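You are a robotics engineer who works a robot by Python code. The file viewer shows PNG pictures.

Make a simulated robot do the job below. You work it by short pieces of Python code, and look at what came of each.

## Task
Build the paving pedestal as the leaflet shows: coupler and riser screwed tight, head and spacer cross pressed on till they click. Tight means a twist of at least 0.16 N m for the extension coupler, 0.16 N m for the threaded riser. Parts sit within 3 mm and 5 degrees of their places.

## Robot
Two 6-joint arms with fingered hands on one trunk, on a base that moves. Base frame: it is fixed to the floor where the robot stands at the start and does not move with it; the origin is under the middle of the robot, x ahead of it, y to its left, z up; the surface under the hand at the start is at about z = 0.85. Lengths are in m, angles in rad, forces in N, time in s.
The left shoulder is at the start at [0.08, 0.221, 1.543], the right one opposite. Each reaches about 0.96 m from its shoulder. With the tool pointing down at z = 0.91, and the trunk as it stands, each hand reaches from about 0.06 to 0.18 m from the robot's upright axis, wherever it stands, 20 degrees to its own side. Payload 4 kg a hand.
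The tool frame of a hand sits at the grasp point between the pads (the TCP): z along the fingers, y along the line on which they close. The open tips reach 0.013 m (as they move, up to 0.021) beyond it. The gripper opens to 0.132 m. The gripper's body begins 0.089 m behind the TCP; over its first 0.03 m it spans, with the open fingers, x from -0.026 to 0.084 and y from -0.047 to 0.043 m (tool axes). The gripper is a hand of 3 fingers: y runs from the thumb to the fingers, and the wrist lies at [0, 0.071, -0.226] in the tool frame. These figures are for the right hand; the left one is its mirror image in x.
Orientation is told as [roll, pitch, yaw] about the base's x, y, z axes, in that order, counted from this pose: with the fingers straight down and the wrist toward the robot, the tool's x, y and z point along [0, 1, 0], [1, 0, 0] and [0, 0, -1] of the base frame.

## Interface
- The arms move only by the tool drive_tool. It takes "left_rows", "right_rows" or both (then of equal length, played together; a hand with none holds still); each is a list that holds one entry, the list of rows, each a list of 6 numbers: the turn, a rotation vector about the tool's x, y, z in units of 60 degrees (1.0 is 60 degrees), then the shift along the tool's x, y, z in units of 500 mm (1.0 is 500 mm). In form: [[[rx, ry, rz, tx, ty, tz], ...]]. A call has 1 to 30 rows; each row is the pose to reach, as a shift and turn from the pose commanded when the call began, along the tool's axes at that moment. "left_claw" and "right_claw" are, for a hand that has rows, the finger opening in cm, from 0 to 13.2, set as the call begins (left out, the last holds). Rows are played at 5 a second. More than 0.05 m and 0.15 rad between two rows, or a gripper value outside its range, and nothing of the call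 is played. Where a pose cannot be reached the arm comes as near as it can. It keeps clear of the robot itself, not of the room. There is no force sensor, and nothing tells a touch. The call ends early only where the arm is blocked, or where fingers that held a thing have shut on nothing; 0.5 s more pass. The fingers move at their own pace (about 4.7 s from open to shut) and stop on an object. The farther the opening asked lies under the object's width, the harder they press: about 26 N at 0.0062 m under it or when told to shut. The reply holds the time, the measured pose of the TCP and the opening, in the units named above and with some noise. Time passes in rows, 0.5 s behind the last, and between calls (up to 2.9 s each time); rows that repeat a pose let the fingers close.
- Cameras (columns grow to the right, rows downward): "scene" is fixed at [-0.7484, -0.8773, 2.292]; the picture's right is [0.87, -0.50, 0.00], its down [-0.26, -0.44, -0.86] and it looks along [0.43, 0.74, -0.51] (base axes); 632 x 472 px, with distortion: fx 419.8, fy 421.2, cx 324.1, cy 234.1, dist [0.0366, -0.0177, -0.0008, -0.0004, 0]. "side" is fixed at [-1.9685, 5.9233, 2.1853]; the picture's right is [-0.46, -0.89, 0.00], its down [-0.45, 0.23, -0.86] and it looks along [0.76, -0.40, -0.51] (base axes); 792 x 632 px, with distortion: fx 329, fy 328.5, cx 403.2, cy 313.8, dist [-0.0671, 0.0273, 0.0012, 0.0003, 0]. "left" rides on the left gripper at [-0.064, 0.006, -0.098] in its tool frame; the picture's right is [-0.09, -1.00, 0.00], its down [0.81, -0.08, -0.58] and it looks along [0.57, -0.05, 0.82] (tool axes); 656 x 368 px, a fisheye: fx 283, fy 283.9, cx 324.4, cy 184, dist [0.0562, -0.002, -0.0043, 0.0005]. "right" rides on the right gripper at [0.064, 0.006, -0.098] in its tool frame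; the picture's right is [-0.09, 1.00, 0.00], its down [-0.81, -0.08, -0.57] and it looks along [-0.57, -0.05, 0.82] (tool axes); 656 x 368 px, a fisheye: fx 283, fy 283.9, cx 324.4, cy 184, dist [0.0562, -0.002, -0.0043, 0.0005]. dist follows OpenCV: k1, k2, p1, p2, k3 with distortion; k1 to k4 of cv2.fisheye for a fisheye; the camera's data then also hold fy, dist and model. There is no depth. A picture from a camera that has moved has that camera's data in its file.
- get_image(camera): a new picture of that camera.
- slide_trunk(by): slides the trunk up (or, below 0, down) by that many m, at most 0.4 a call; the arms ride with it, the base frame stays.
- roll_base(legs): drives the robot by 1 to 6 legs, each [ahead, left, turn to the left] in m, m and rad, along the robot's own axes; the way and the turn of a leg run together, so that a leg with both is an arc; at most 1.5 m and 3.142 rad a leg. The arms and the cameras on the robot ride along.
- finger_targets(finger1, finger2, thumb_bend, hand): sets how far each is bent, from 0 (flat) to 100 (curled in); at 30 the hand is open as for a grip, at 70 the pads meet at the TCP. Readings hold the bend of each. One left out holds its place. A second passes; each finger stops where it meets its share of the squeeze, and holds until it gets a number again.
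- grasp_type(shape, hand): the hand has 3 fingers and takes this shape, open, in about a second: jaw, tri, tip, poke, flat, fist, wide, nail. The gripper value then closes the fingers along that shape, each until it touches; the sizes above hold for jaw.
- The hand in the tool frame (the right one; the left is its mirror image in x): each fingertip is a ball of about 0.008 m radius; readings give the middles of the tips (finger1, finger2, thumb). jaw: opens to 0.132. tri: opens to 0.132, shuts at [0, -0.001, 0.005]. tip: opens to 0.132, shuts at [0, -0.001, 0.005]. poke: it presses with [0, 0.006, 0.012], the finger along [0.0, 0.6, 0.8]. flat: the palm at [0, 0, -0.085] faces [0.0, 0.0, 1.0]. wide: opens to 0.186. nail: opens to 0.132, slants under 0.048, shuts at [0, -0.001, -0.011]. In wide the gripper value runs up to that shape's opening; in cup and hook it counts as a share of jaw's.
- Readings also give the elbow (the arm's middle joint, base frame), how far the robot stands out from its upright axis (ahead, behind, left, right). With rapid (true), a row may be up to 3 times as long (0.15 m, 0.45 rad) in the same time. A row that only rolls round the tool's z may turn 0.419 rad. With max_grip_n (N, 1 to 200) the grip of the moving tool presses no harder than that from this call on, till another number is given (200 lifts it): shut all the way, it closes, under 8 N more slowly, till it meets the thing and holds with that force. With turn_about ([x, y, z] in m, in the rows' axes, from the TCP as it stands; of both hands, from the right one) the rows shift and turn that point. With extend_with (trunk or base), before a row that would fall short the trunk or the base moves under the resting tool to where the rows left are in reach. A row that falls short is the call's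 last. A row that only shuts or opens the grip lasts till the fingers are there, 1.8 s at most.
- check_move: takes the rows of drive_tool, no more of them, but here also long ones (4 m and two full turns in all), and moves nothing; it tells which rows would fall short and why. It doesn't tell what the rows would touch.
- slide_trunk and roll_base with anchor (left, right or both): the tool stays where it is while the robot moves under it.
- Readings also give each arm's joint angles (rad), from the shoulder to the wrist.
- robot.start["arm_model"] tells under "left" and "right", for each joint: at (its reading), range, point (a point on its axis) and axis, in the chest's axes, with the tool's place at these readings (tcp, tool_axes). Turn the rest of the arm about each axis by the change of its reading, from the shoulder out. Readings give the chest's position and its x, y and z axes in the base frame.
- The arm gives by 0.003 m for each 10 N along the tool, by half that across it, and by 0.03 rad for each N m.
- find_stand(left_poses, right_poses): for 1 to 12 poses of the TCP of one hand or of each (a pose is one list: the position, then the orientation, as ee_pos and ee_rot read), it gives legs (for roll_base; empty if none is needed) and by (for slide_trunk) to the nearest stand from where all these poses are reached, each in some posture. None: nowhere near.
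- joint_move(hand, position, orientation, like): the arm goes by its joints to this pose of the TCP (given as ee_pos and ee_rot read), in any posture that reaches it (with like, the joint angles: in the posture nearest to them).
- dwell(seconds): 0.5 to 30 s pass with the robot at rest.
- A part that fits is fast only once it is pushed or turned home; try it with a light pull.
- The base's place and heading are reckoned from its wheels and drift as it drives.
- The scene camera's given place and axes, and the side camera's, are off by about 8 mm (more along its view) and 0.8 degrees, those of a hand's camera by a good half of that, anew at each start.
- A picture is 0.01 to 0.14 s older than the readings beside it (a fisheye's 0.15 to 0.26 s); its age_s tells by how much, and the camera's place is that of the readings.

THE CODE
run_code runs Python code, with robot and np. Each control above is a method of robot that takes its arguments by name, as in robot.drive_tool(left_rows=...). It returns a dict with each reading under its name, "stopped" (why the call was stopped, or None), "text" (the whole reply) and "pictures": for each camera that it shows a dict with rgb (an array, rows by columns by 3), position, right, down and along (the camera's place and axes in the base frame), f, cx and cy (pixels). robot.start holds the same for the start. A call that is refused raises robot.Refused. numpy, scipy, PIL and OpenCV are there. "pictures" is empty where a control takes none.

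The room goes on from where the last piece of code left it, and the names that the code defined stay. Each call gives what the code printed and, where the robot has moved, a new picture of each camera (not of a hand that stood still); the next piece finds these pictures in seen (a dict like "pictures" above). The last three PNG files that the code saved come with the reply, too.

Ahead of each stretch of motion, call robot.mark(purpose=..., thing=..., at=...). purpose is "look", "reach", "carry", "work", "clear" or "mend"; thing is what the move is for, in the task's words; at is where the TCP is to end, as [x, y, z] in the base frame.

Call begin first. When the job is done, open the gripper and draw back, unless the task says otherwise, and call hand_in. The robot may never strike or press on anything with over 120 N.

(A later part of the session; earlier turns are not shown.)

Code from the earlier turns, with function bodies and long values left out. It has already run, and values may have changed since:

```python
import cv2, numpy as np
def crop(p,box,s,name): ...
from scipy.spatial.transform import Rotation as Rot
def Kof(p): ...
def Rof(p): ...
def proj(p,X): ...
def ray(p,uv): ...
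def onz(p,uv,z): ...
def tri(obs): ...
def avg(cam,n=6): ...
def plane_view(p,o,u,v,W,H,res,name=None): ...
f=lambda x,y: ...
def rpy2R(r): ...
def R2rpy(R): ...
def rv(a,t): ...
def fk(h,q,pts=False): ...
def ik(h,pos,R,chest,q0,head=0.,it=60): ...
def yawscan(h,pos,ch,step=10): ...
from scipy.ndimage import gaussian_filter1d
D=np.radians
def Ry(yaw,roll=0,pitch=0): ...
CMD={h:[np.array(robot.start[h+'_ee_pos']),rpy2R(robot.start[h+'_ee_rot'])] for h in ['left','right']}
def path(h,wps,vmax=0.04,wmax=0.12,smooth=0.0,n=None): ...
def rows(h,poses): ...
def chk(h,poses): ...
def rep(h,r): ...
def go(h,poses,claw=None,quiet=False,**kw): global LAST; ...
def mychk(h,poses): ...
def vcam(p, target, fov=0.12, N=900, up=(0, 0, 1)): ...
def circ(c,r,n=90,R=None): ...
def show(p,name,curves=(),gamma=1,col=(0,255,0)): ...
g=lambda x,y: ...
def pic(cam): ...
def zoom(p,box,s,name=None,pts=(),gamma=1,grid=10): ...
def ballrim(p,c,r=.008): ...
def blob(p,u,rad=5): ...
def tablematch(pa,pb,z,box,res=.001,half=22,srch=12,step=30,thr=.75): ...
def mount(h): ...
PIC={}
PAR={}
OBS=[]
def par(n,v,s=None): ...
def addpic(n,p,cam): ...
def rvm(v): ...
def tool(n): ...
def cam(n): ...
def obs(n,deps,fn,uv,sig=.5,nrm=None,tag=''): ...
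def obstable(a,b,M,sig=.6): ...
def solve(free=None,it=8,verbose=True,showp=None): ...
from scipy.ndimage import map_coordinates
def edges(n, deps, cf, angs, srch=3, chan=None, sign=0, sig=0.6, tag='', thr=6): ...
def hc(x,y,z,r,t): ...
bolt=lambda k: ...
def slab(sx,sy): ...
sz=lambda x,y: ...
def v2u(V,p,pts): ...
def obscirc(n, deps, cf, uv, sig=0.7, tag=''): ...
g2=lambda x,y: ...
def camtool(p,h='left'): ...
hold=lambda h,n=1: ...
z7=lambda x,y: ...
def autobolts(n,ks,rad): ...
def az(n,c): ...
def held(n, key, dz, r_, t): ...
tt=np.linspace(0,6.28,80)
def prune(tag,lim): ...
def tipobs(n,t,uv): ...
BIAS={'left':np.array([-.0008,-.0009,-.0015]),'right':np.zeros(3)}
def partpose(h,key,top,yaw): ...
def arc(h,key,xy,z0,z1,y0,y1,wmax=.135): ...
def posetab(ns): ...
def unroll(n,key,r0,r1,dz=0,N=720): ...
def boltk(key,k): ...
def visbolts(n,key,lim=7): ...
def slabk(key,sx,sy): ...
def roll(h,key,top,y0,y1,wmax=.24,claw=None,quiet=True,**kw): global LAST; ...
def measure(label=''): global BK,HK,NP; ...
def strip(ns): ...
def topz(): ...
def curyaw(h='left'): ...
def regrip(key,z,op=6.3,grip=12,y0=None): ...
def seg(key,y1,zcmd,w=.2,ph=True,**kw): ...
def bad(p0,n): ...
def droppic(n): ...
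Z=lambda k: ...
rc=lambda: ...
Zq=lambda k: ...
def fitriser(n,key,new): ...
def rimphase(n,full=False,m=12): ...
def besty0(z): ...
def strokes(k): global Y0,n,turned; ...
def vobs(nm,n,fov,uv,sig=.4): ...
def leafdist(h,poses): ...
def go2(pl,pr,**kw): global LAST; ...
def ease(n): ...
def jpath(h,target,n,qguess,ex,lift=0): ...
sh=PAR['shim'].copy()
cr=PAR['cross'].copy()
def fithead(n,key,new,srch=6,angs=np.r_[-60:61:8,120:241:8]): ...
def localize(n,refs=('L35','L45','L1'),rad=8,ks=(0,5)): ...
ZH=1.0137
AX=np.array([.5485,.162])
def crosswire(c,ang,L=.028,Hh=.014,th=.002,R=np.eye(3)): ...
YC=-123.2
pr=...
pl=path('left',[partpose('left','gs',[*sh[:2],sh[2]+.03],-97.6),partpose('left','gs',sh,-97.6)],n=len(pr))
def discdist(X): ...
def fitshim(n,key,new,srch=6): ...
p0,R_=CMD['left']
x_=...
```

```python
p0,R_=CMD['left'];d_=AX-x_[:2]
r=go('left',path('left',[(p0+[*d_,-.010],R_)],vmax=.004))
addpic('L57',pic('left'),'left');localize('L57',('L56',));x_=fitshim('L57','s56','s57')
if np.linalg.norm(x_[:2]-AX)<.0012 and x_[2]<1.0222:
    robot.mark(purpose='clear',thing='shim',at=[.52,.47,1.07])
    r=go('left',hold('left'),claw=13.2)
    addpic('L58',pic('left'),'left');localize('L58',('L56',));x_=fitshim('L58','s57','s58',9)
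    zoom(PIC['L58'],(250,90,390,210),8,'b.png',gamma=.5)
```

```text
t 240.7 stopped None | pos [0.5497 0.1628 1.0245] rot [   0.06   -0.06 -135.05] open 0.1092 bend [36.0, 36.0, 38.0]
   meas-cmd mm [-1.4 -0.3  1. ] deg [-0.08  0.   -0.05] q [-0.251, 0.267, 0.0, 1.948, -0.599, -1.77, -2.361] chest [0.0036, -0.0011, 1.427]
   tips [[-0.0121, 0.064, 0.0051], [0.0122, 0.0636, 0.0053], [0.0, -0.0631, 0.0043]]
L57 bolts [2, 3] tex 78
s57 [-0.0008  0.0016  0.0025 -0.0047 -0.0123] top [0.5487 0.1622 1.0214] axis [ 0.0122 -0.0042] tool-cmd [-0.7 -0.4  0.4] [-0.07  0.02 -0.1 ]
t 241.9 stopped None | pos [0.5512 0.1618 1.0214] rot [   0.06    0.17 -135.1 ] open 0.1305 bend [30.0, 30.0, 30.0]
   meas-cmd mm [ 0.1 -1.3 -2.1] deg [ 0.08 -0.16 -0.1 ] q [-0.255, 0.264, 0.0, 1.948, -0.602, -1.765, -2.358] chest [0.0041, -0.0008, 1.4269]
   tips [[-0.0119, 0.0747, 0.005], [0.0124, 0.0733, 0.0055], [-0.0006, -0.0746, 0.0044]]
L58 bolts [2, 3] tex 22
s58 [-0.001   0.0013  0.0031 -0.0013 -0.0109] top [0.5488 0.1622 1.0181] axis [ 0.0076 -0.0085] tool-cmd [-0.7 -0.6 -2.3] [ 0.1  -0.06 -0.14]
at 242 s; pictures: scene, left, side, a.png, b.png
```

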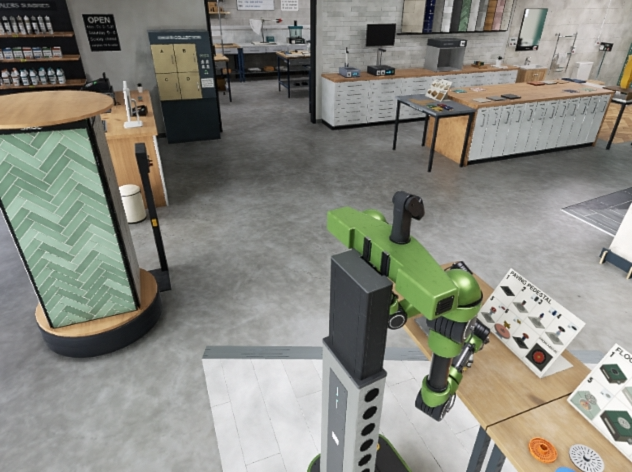

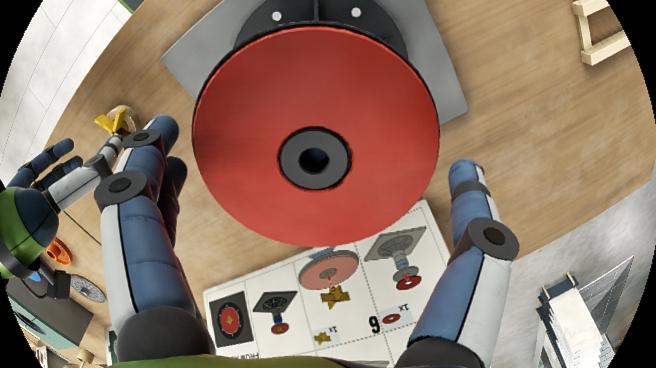

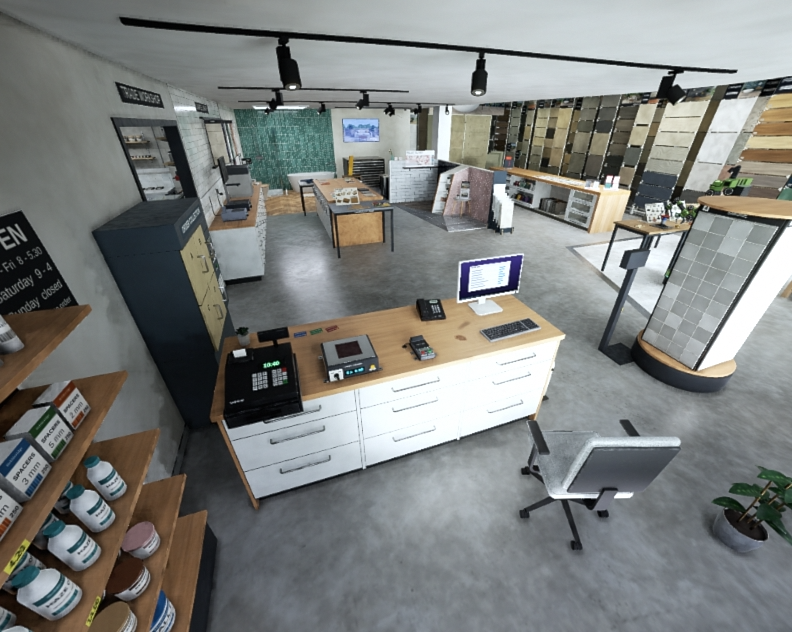

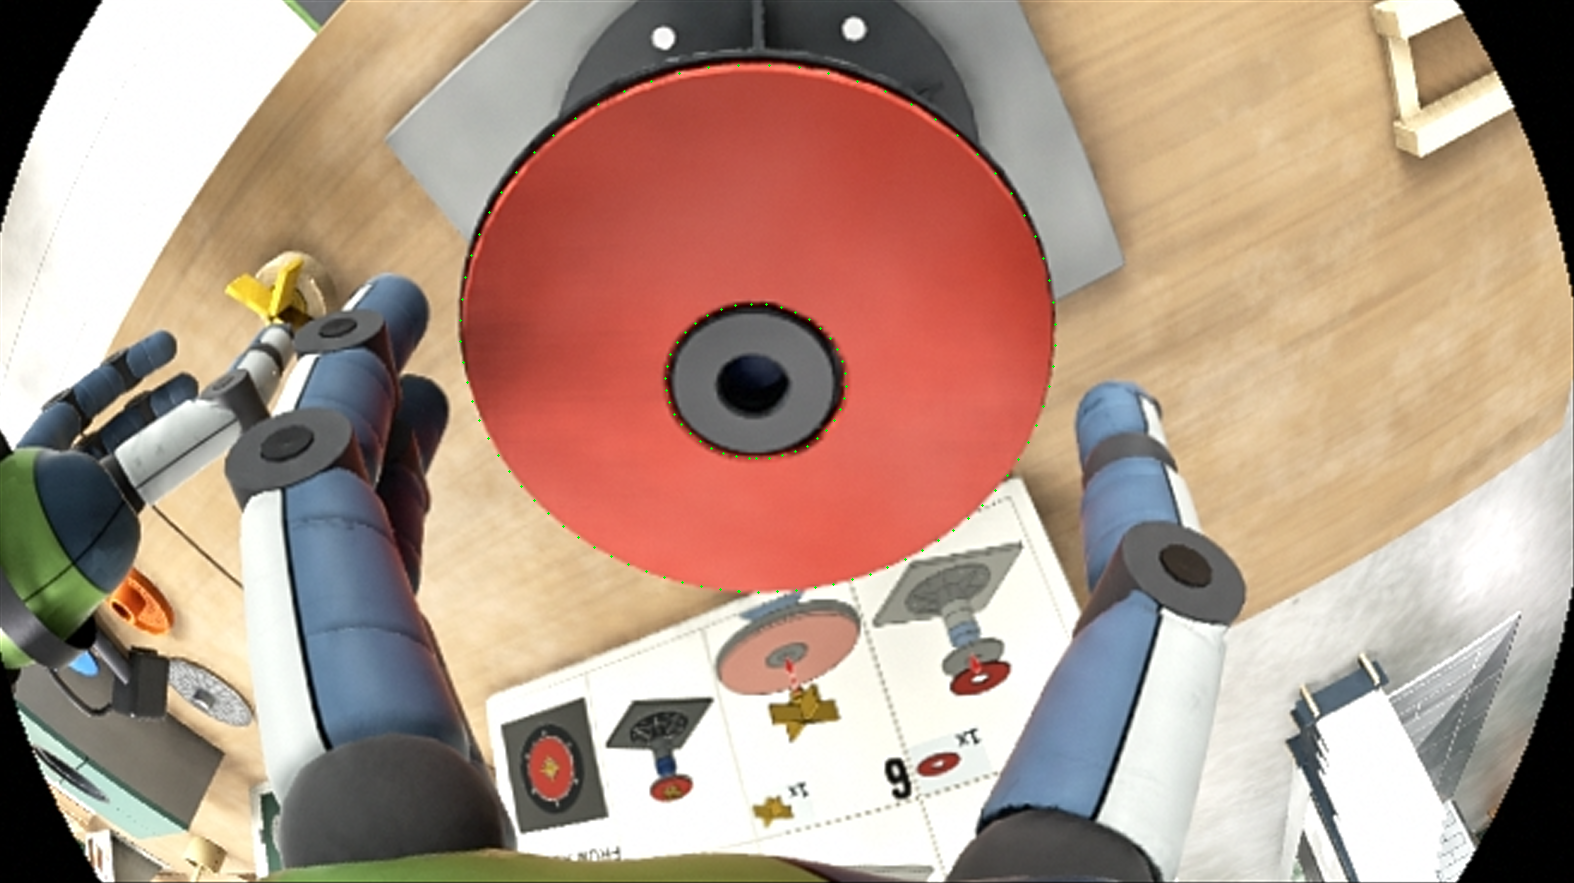

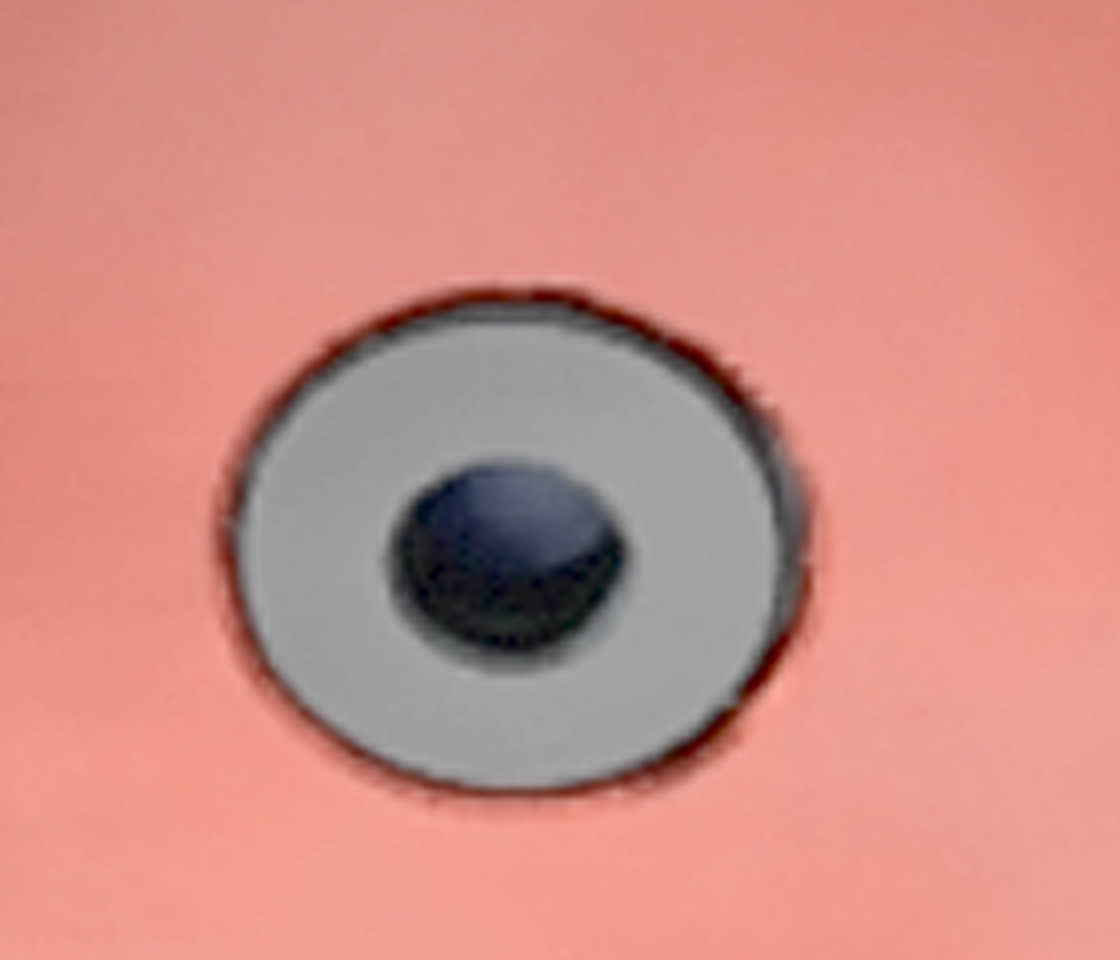

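```python
par('gx',[0,-.004,-.0006,0,0]);BIAS['right']=np.array([-.0005,-.0008,-.0003])
p0,R_=CMD['left']
pl=path('left',[(p0+[0,0,.042],R_),([.48,.38,1.075],Ry(-147))],vmax=.028,smooth=.5)
pr=path('right',[partpose('right','gx',cr,YC)],n=len(pl))
t_=robot.check_move(left_rows=rows('left',pl),right_rows=rows('right',pr))['text'];print(t_)
addpic('R14',pic('right'),'right');u_=proj(cam('R14'),crosswire(cr,D(11.8),L=.025,Hh=0,th=.0005)).round().astype(int);px=PIC['R14']['rgb'][u_[:,1],u_[:,0]].astype(int);ok=(px[:,1]-px[:,2]>70).mean();print(ok)
if 'fall short' not in t_ and ok>.85:
    robot.mark(purpose='reach',thing='spacer cross',at=[float(cr[0]),float(cr[1]),.879])
    r=go2(pl,pr,right_claw=5.0)
    addpic('R15',pic('right'),'right');addpic('L59',pic('left'),'left');pt,Rt=tool('R15');print(Rt.T@(cr-pt))
    zoom(PIC['R15'],(190,90,450,260),6,'a.png',proj(cam('R15'),crosswire(cr,D(11.8),Hh=.015)))
    show(vcam(cam('L59'),[*AX,.97],.22),'b.png',gamma=.8)
```

```text
every row is in reach
left fingertips at the last pose, as now bent (base frame): [[0.409, 0.348, 1.068], [0.423, 0.329, 1.068], [0.542, 0.42, 1.07]]
right fingertips at the last pose, as now bent (base frame): [[0.418, -0.083, 0.873], [0.398, -0.07, 0.873], [0.448, -0.016, 0.874]]
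0.9642857142857143
t 246.0 stopped None | pos [0.4795 0.3794 1.0753] rot [   0.06    0.17 -146.96] open 0.1305 bend [30.0, 30.0, 30.0]
   meas-cmd mm [-0.5 -0.6  0.3] deg [ 0.05 -0.18  0.04] q [0.339, 0.188, 0.0, 2.248, -0.154, -1.745, -2.986] chest [0.0028, 0.0001, 1.4273]
   tips [[-0.0114, 0.0735, 0.0051], [0.0124, 0.0733, 0.0055], [-0.0006, -0.0746, 0.0044]]
t 246.0 stopped None | pos [ 0.4273 -0.0461  0.8784] rot [   0.      0.   -123.19] open 0.0498 bend [55.0, 55.0, 55.0]
   meas-cmd mm [-0.7  0.  -0.5] deg [0.   0.   0.01] q [-0.36, -0.133, 0.0, 1.976, 0.408, -1.271, 2.503] chest [0.0028, 0.0001, 1.4273]
   tips [[0.0117, 0.0334, 0.0058], [-0.0118, 0.0334, 0.0053], [0.0011, -0.0346, 0.0043]]
[ 0.0011 -0.0036 -0.0002]
at 246 s; pictures: scene, right, left, side, a.png, b.png
```

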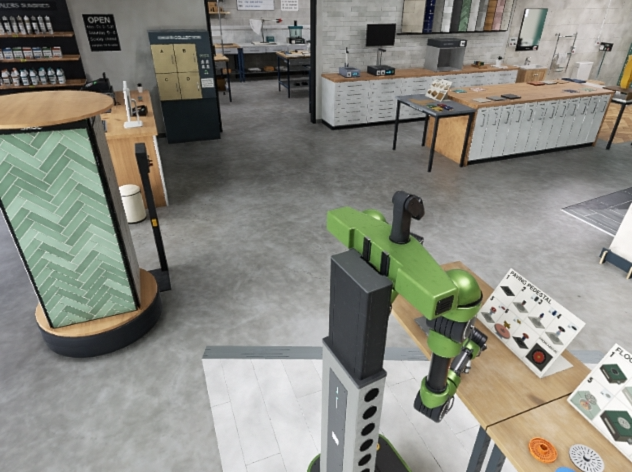

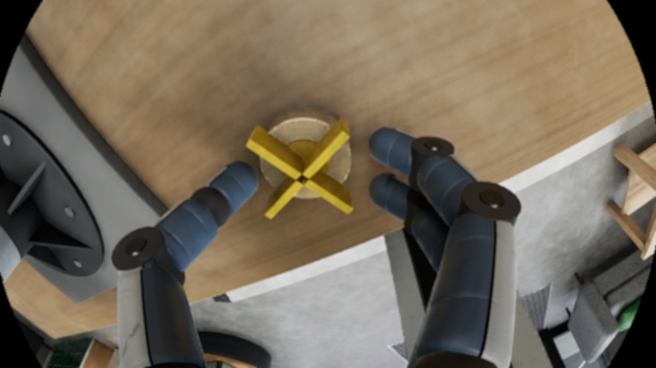

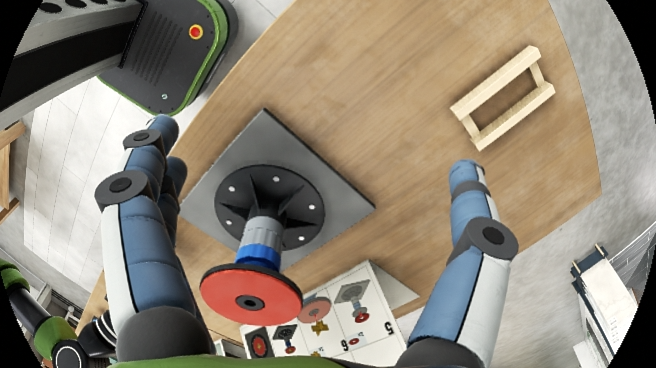

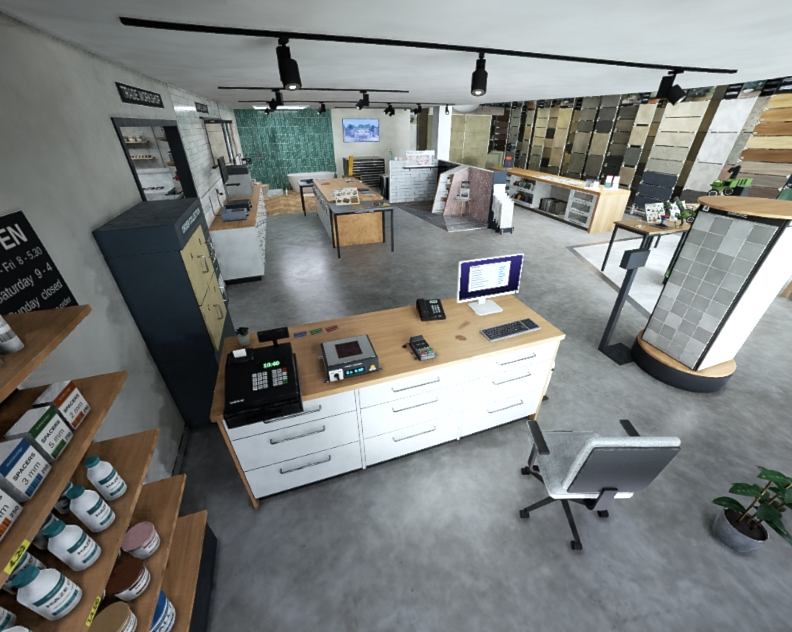

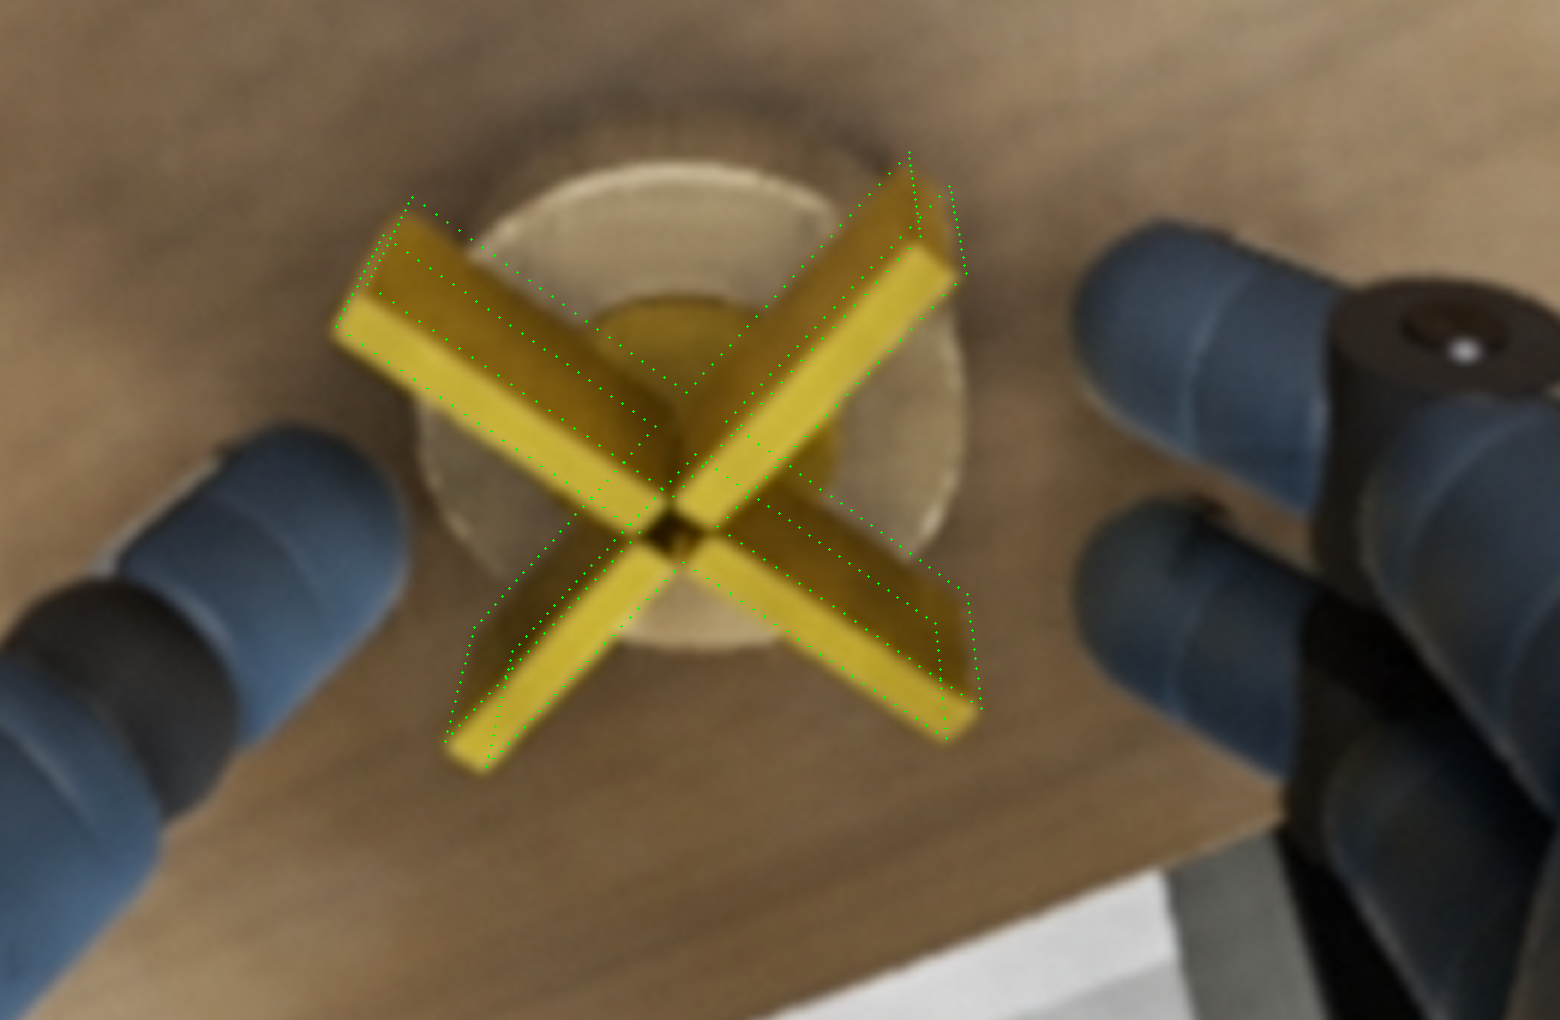

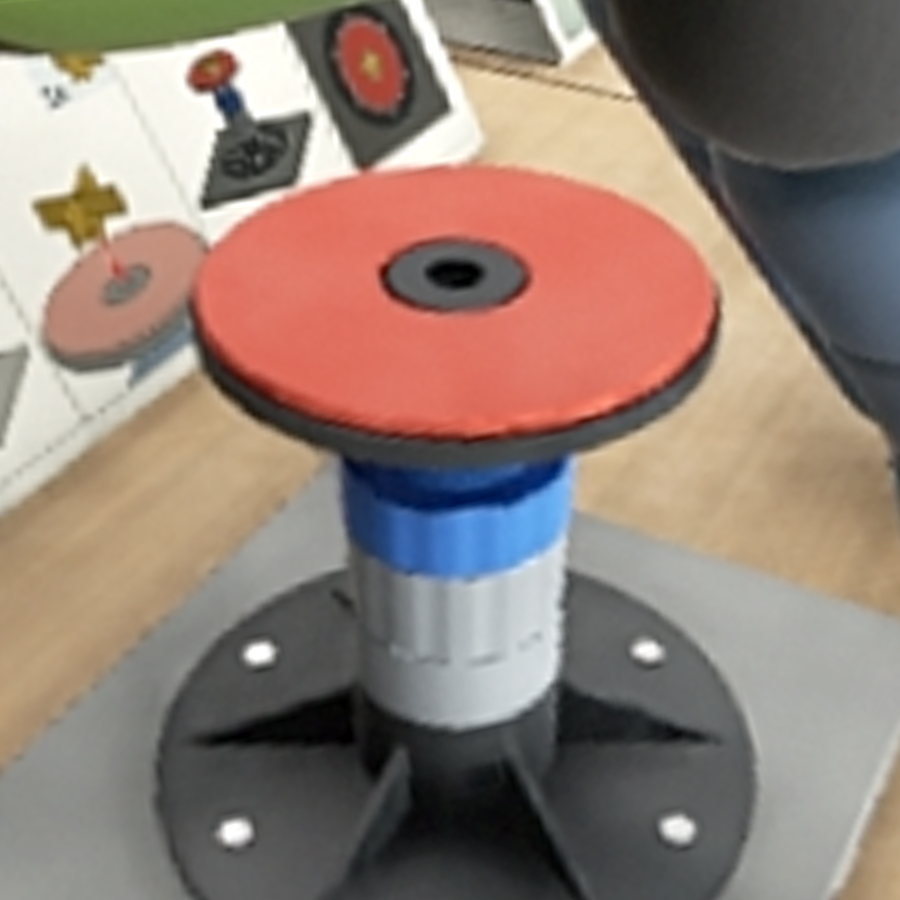

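```python
def xpts(n,key,X):
    pt,Rt=tool(n);g_=PAR[key];return pt+(g_[:3]+X@(rvm(np.r_[g_[3:5],0])@rv([0,0,1],g_[5])).T)@Rt.T
par('xd',[.028,.002,.014,.012],[.001,.0005,.002,.001])
def xmodel():
    L,th,Hh,rh=PAR['xd'];X=[];N=[];K=[]
    for k in range(4):
        e=np.array([np.cos(k*np.pi/2),np.sin(k*np.pi/2),0]);f_=np.array([-e[1],e[0],0]);dz=np.array([0,0,1.])
        for sg in(1,-1):
            for s in np.linspace(.2,.9,7): X.append(f_*th*sg+e*s*L);N.append(f_*sg);K.append(0)
        for o in(-.3,0,.3): X.append(e*L+f_*th*o);N.append(e);K.append(0)
    # near corner (faces the camera): arms 0 and 3, their lower edges, and the hub
    for e,f_ in [(np.array([1.,0,0]),np.array([0,-1.,0])),(np.array([0,-1.,0]),np.array([1.,0,0]))]:
        for s in np.linspace(.55,.9,5): X.append(f_*th+e*s*L+[0,0,Hh]);N.append(f_);K.append(1)
    for a in D(np.arange(-68,-20,9)): e=np.array([np.cos(a),np.sin(a),0]);X.append(e*rh+[0,0,Hh+.002]);N.append(e);K.append(1)
    return np.array(X),np.array(N),np.array(K)
def xedges(n,key,srch):
    C=cam(n);X,N,K=xmodel();T=np.cross(N,[0,0,1.]);u0=proj(C,xpts(n,key,X));tg=proj(C,xpts(n,key,X+T*1e-4))-u0;tg/=np.linalg.norm(tg,axis=1)[:,None];nr=np.c_[tg[:,1],-tg[:,0]]
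    nr*=np.sign(((proj(C,xpts(n,key,X+N*1e-4))-u0)*nr).sum(1))[:,None]
    s=np.arange(-srch-1,srch+1.01,.1);Q=u0[:,None]+s[None,:,None]*nr[:,None];I=PIC[n]['rgb'].astype(float)
    pr_=np.stack([map_coordinates(I[...,c],[Q[...,1],Q[...,0]],order=1) for c in range(3)],-1);gr=-gaussian_filter1d(pr_,6,axis=1,order=1)*10
    G=np.where(K[:,None]==0,gr@[0,1,-.5],gr@[0,.3,-1]);k=G[:,10:-10].argmax(1)+10;ok=(k>10)&(k<len(s)-11)&(G[np.arange(len(k)),k]>4)
    OBS[:]=[o for o in OBS if not(o['tag']=='xe' and o['pics']==[n])]
    obs(n,[key,'xd'],lambda:xpts(n,key,xmodel()[0][ok]),(u0+s[k][:,None]*nr)[ok],.35,nr[ok],'xe');return ok.mean()
def fitcross(n,key,new,srch=4,dims=False,sig=None):
    par(new,PAR[key].copy(),sig or [.004,.004,.004,.08,.08,.1]);key=new
    for k in range(4):
        o=xedges(n,key,srch if k<2 else 2);solve(free=[key]+(['xd'] if dims else []),verbose=False)
    pt,Rt=tool(n);g_=PAR[key];R=Rt@rvm(np.r_[g_[3:5],0])@rv([0,0,1],g_[5]);top=xpts(n,key,np.zeros((1,3)))[0]
    print(key,g_[:3],np.degrees(g_[3:]).round(2),'found',round(o,2),'top',top,'peg end',xpts(n,key,np.array([[0,0,.026]]))[0],'axis',-R[:2,2],'angle',round(np.degrees(np.arctan2(R[1,0],R[0,0]))%90,1),'tool-cmd',((pt-PIC[n]['cmd'][0])*1e3).round(1))
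    zoom(PIC[n],(190,70,450,250),6,'a.png',proj(cam(n),xpts(n,key,xmodel()[0])));return top
par('x0',[.0007,-.0038,-.0004,0,0,D(45)])
fitcross('R15','x0','x15',dims=True,sig=[.004,.004,.0004,.004,.004,.1]);print(PAR['xd'])
r=go('right',hold('right'),claw=0,max_grip_n=10)
addpic('R16',pic('right'),'right');fitcross('R16','x15','x16');
```

```text
x15 [ 0.0007 -0.004  -0.0004] [-0.01  0.16 44.56] found 1.0 top [ 0.4295 -0.0431  0.8794] peg end [ 0.4296 -0.0431  0.8534] axis [-0.0033  0.002 ] angle 12.3 tool-cmd [-1.2  0.1  0.1]
[0.0282 0.002  0.0139 0.0114]
t 248.2 stopped None | pos [ 0.4272 -0.0464  0.8782] rot [   0.     -0.11 -123.19] open 0.0221 bend [64.0, 64.0, 64.0]
   meas-cmd mm [-0.8 -0.3 -0.7] deg [-0.1   0.06  0.01] q [-0.358, -0.133, 0.0, 1.974, 0.408, -1.271, 2.501] chest [0.0027, -0.0, 1.4273]
   tips [[0.0116, 0.0166, 0.005], [-0.0119, 0.0187, 0.0051], [0.0, -0.0179, 0.0023]]
x16 [ 0.0003 -0.005  -0.0014] [-0.17  0.4  44.25] found 1.0 top [ 0.43   -0.0422  0.8799] peg end [ 0.43   -0.0424  0.8539] axis [-0.0036  0.0088] angle 12.6 tool-cmd [-1.  -0.1 -0.4]
at 248 s; pictures: scene, right, side, a.png
```

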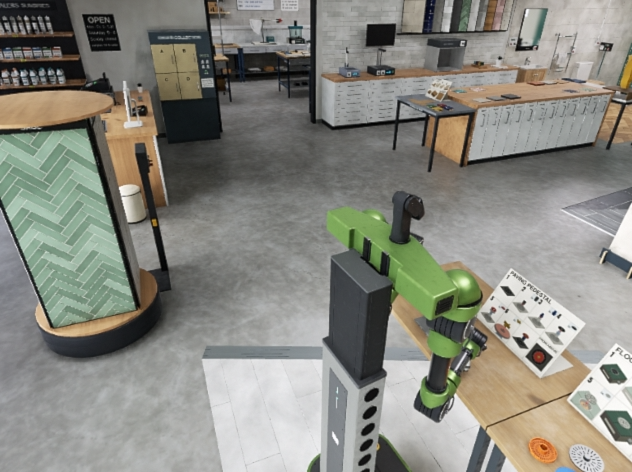

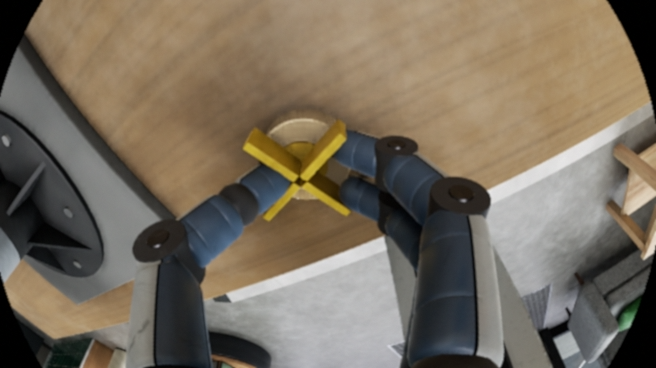

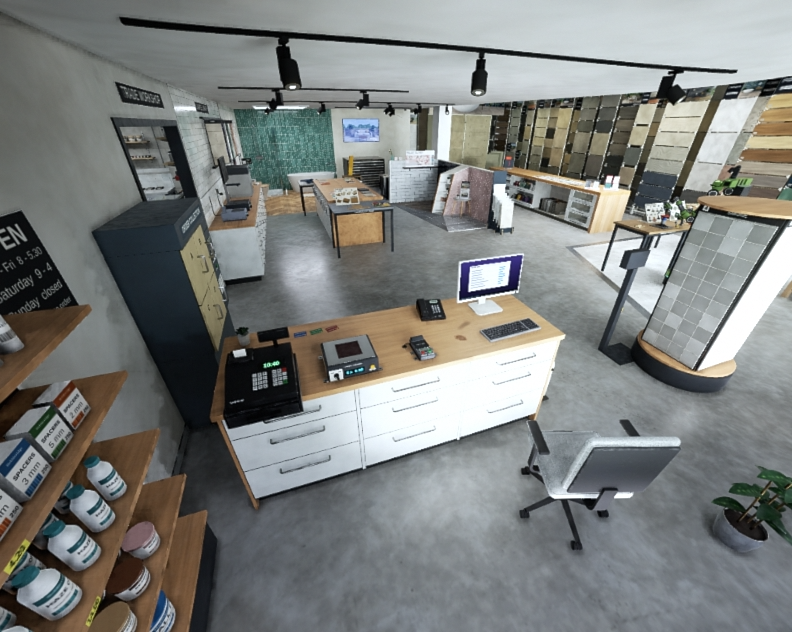

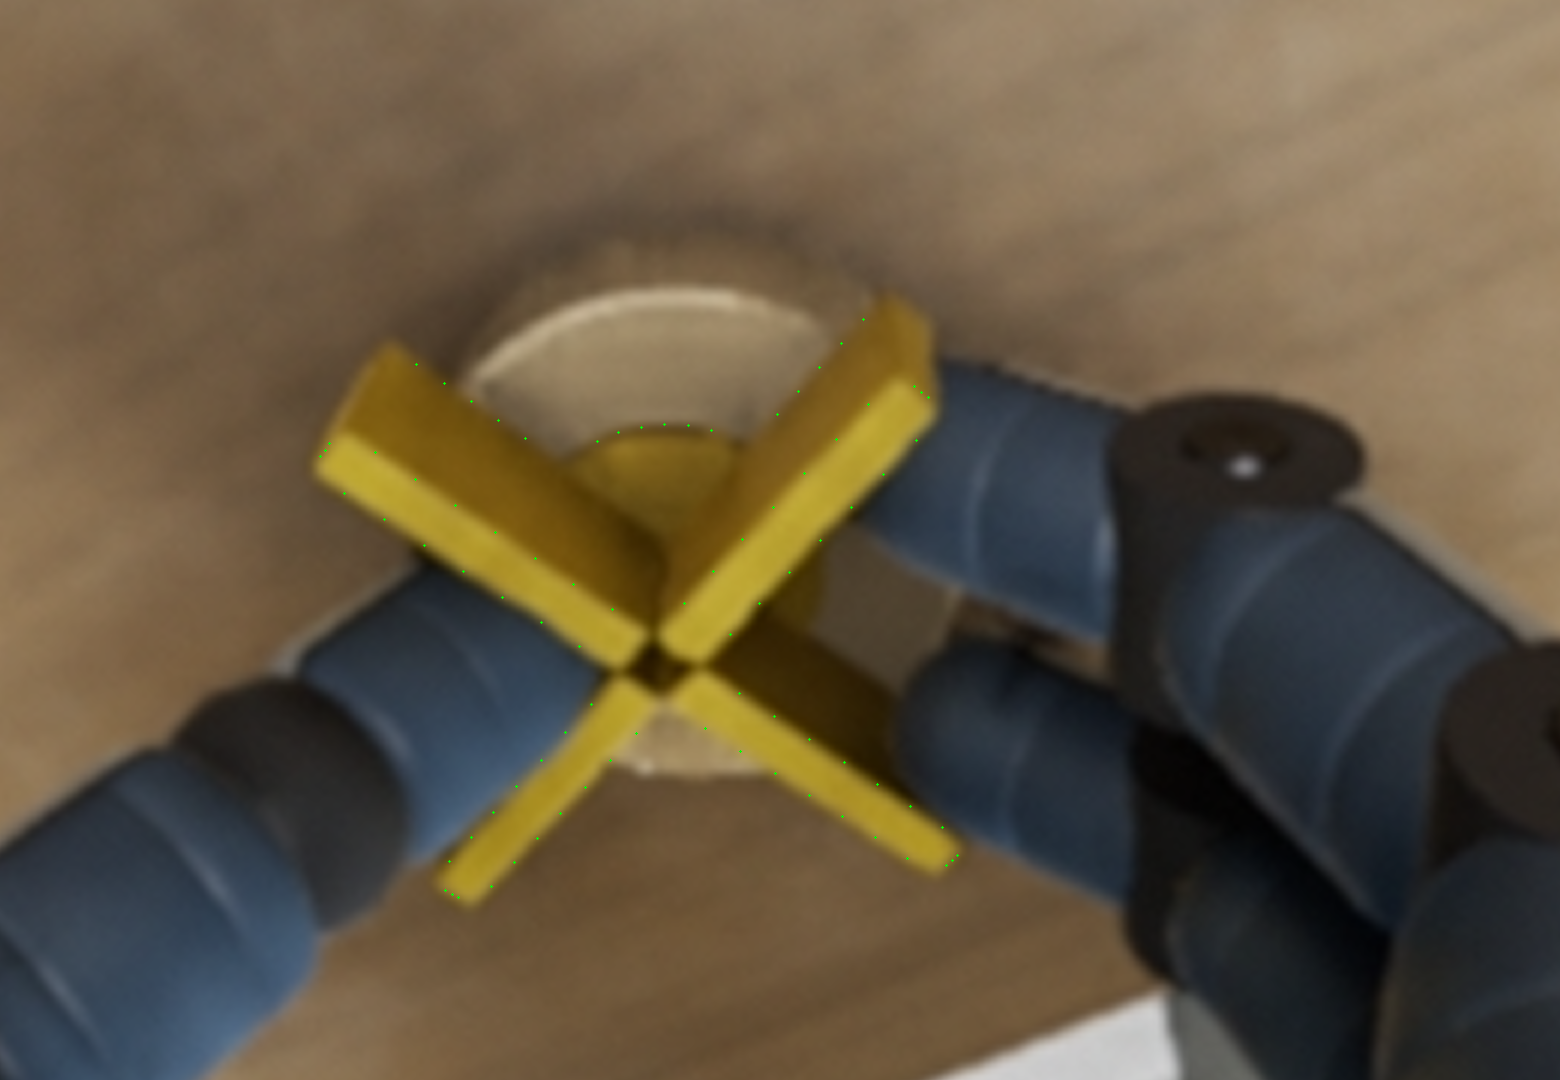

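```python
robot.mark(purpose='carry',thing='spacer cross',at=[float(AX[0]),float(AX[1]),1.04])
p0,R_=CMD['right'];ZB=ZH+.0048
r=go('right',path('right',[(p0+[0,0,.025],R_)],vmax=.009),quiet=True)
addpic('R17',pic('right'),'right');fitcross('R17','x16','x17');zoom(PIC['R17'],(190,70,450,250),5,'c.png')
YP=YC+(np.degrees(PAR['slab'][3])%90-12.6);print(YP)
ps=path('right',[(p0+[.01,.01,.11],Ry(-108)),([.495,.055,1.068],Ry(-80)),partpose('right','x17',[*AX,1.068],YP-2),partpose('right','x17',[*AX,1.055],YP)],vmax=.026,smooth=.7)
r=chk('right',ps);mychk('right',ps);print(leafdist('right',ps).min(),[round(float(discdist(p+np.array([[0,0,.027],[.02,.02,.014],[-.02,.02,.014],[.02,-.025,.014],[-.02,-.025,.014],[0,-.06,-.03],[0,.06,-.03]])@R.T)+.008),3) for p,R in ps])
```

```text
x17 [ 0.0001 -0.005  -0.0011] [ 0.45  0.19 44.06] found 0.96 top [ 0.4318 -0.0424  0.903 ] peg end [ 0.432  -0.0423  0.877 ] axis [-0.0087 -0.0034] angle 12.8 tool-cmd [ 1.  -0.3 -2. ]
-53.477549396420514
18 rows: every row is in reach
right fingertips at the last pose, as now bent (base frame): [[0.572, 0.152, 1.049], [0.553, 0.136, 1.049], [0.541, 0.173, 1.051]]
[(0.0, 0.47), (0.0, 0.49), (0.0, 0.49), (0.0, 0.45), (0.0, 0.36), (0.0, 0.29), (0.0, 0.23), (0.0, 0.18), (0.0, 0.14), (0.0, 0.1), (0.0, 0.07), (0.0, 0.06), (0.0, 0.06), (0.0, 0.06), (0.0, 0.06), (0.0, 0.06), (0.0, 0.07), (0.0, 0.07)] [-0.5631  0.7447  0.      1.2458  0.7489 -1.94    1.8019]
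0.201 [0.139, 0.133, 0.123, 0.114, 0.107, 0.096, 0.083, 0.073, 0.064, 0.049, 0.039, 0.034, 0.023, 0.021, 0.02, 0.015, 0.01, 0.008]
at 250 s; pictures: scene, right, side, a.png, c.png
```

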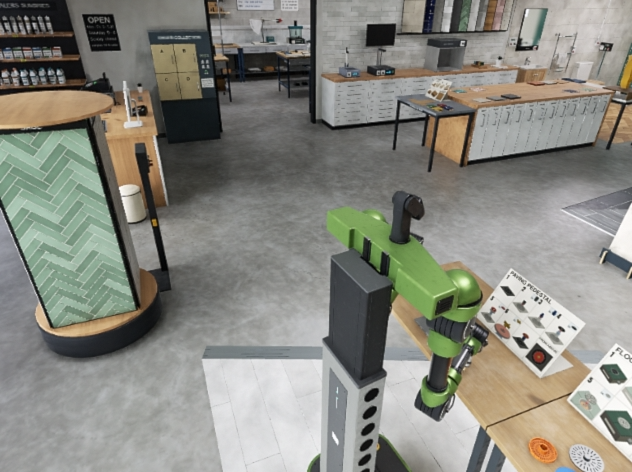

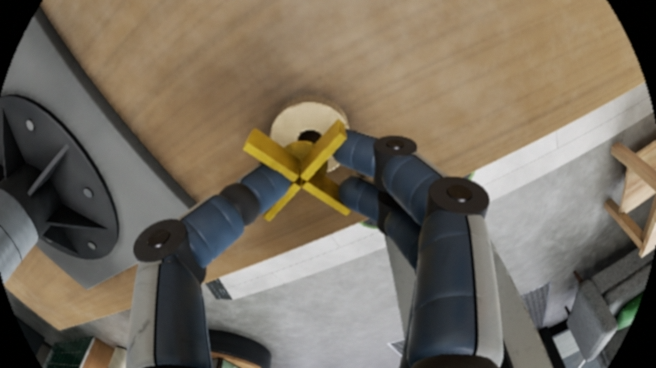

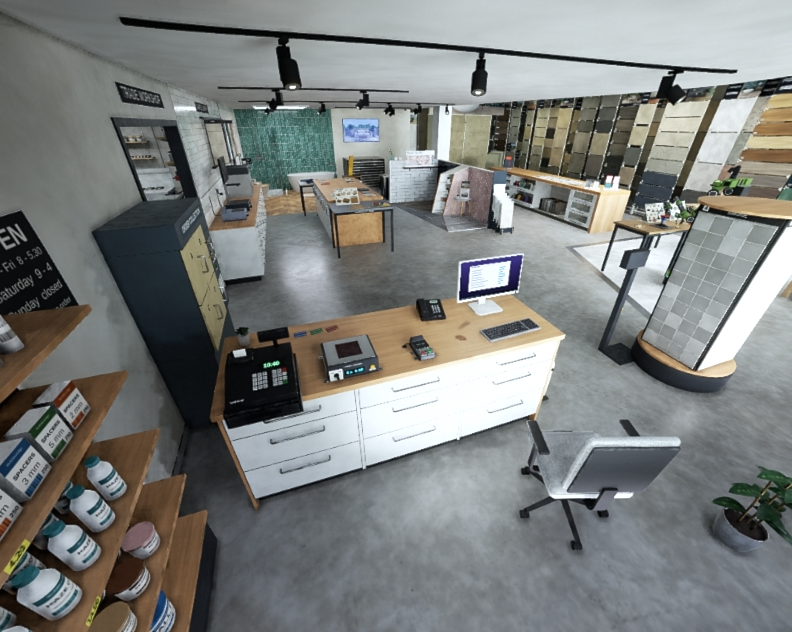

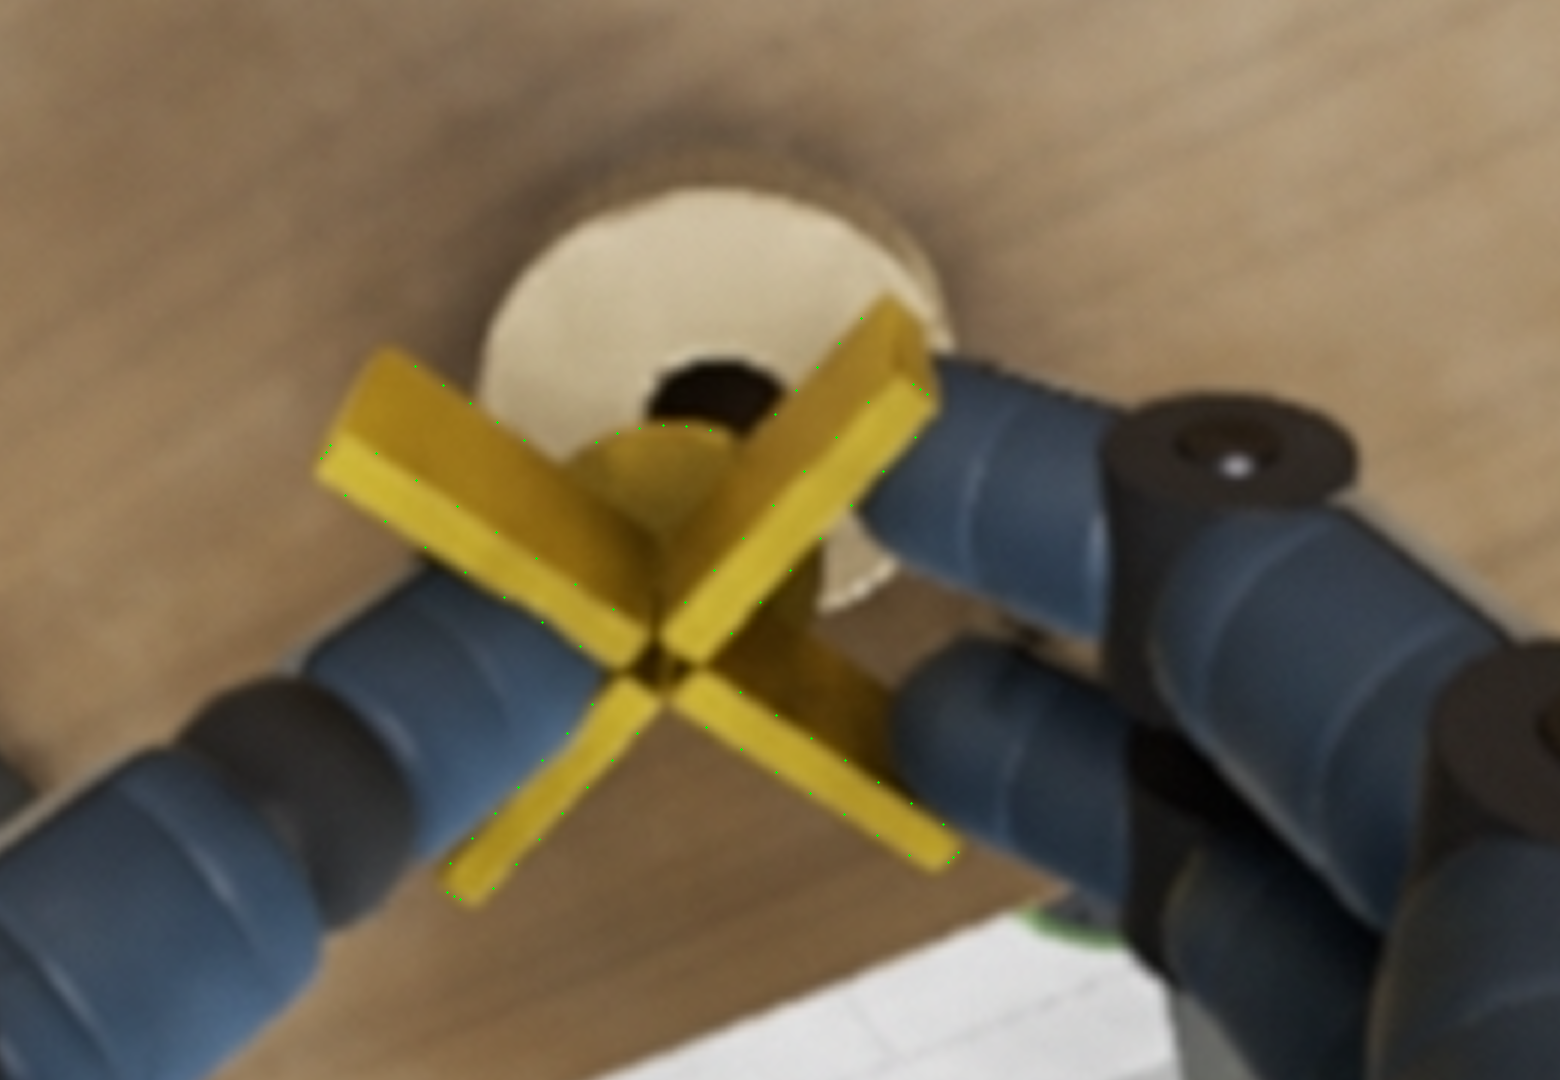

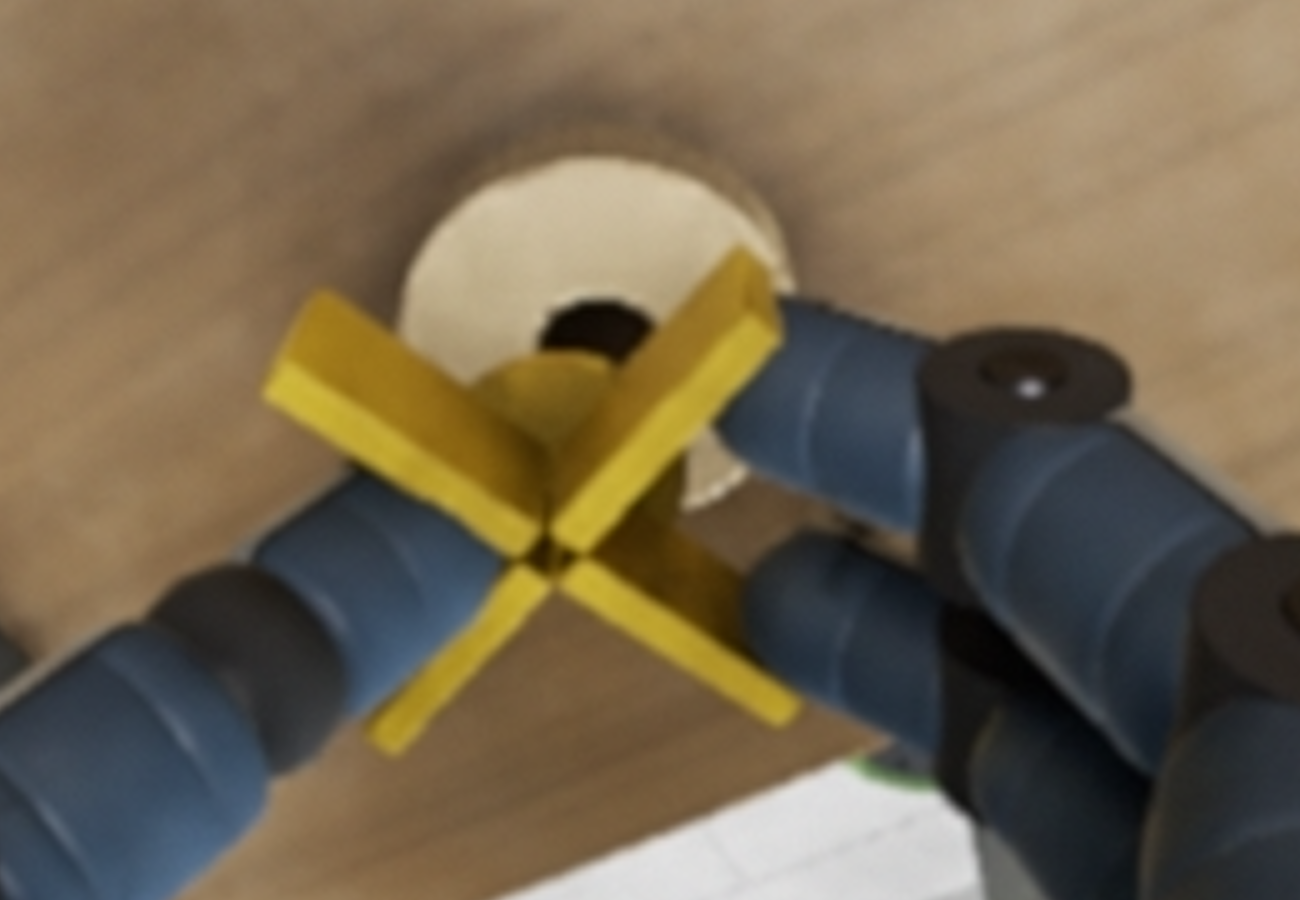

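```python
r=go('right',ps);addpic('R18',pic('right'),'right');addpic('L60',pic('left'),'left')
localize('R18',('R7','L35','L45'));x_=fitcross('R18','x17','x18')
zoom(PIC['R18'],(150,0,490,250),4.6,'b.png',proj(cam('R18'),np.r_[circ([*AX,ZB],.0068,30),circ([*AX,ZB],.0157,60),circ([*AX,ZH],.0598),circ([.5488,.1622,1.018],.058)]),gamma=.6)
localize('L60',('L35','L45'));show(vcam(cam('L60'),[*AX,1.035],.12),'c.png',[circ([*AX,ZB],.0068,30),xpts('R18','x18',xmodel()[0]),xpts('R18','x18',circ([0,0,.026],.006,20))],gamma=.8);
```

```text
t 254.3 stopped None | pos [0.5529 0.1593 1.0533] rot [ -0.34  -0.57 -53.57] open 0.0209 bend [65.0, 64.0, 64.0]
   meas-cmd mm [ 1.   0.6 -0.9] deg [-0.19  0.05 -0.1 ] q [-0.565, 0.728, 0.0, 1.276, 0.749, -1.946, 1.808] chest [0.0041, 0.0013, 1.4259]
   tips [[0.0116, 0.0166, 0.005], [-0.0119, 0.0187, 0.0051], [0.0, -0.0179, 0.0023]]
R18 bolts [0, 1] tex 58
x18 [ 0.0006 -0.005  -0.0018] [ 0.81 -0.16 44.36] found 0.81 top [0.5498 0.1629 1.0543] peg end [0.5496 0.1629 1.0283] axis [ 0.0092 -0.0012] angle 82.0 tool-cmd [ 0.4 -0.2 -1.7]
L60 bolts [0, 1, 2, 3, 4] tex 42
at 254 s; pictures: scene, right, side, a.png, b.png, c.png
```

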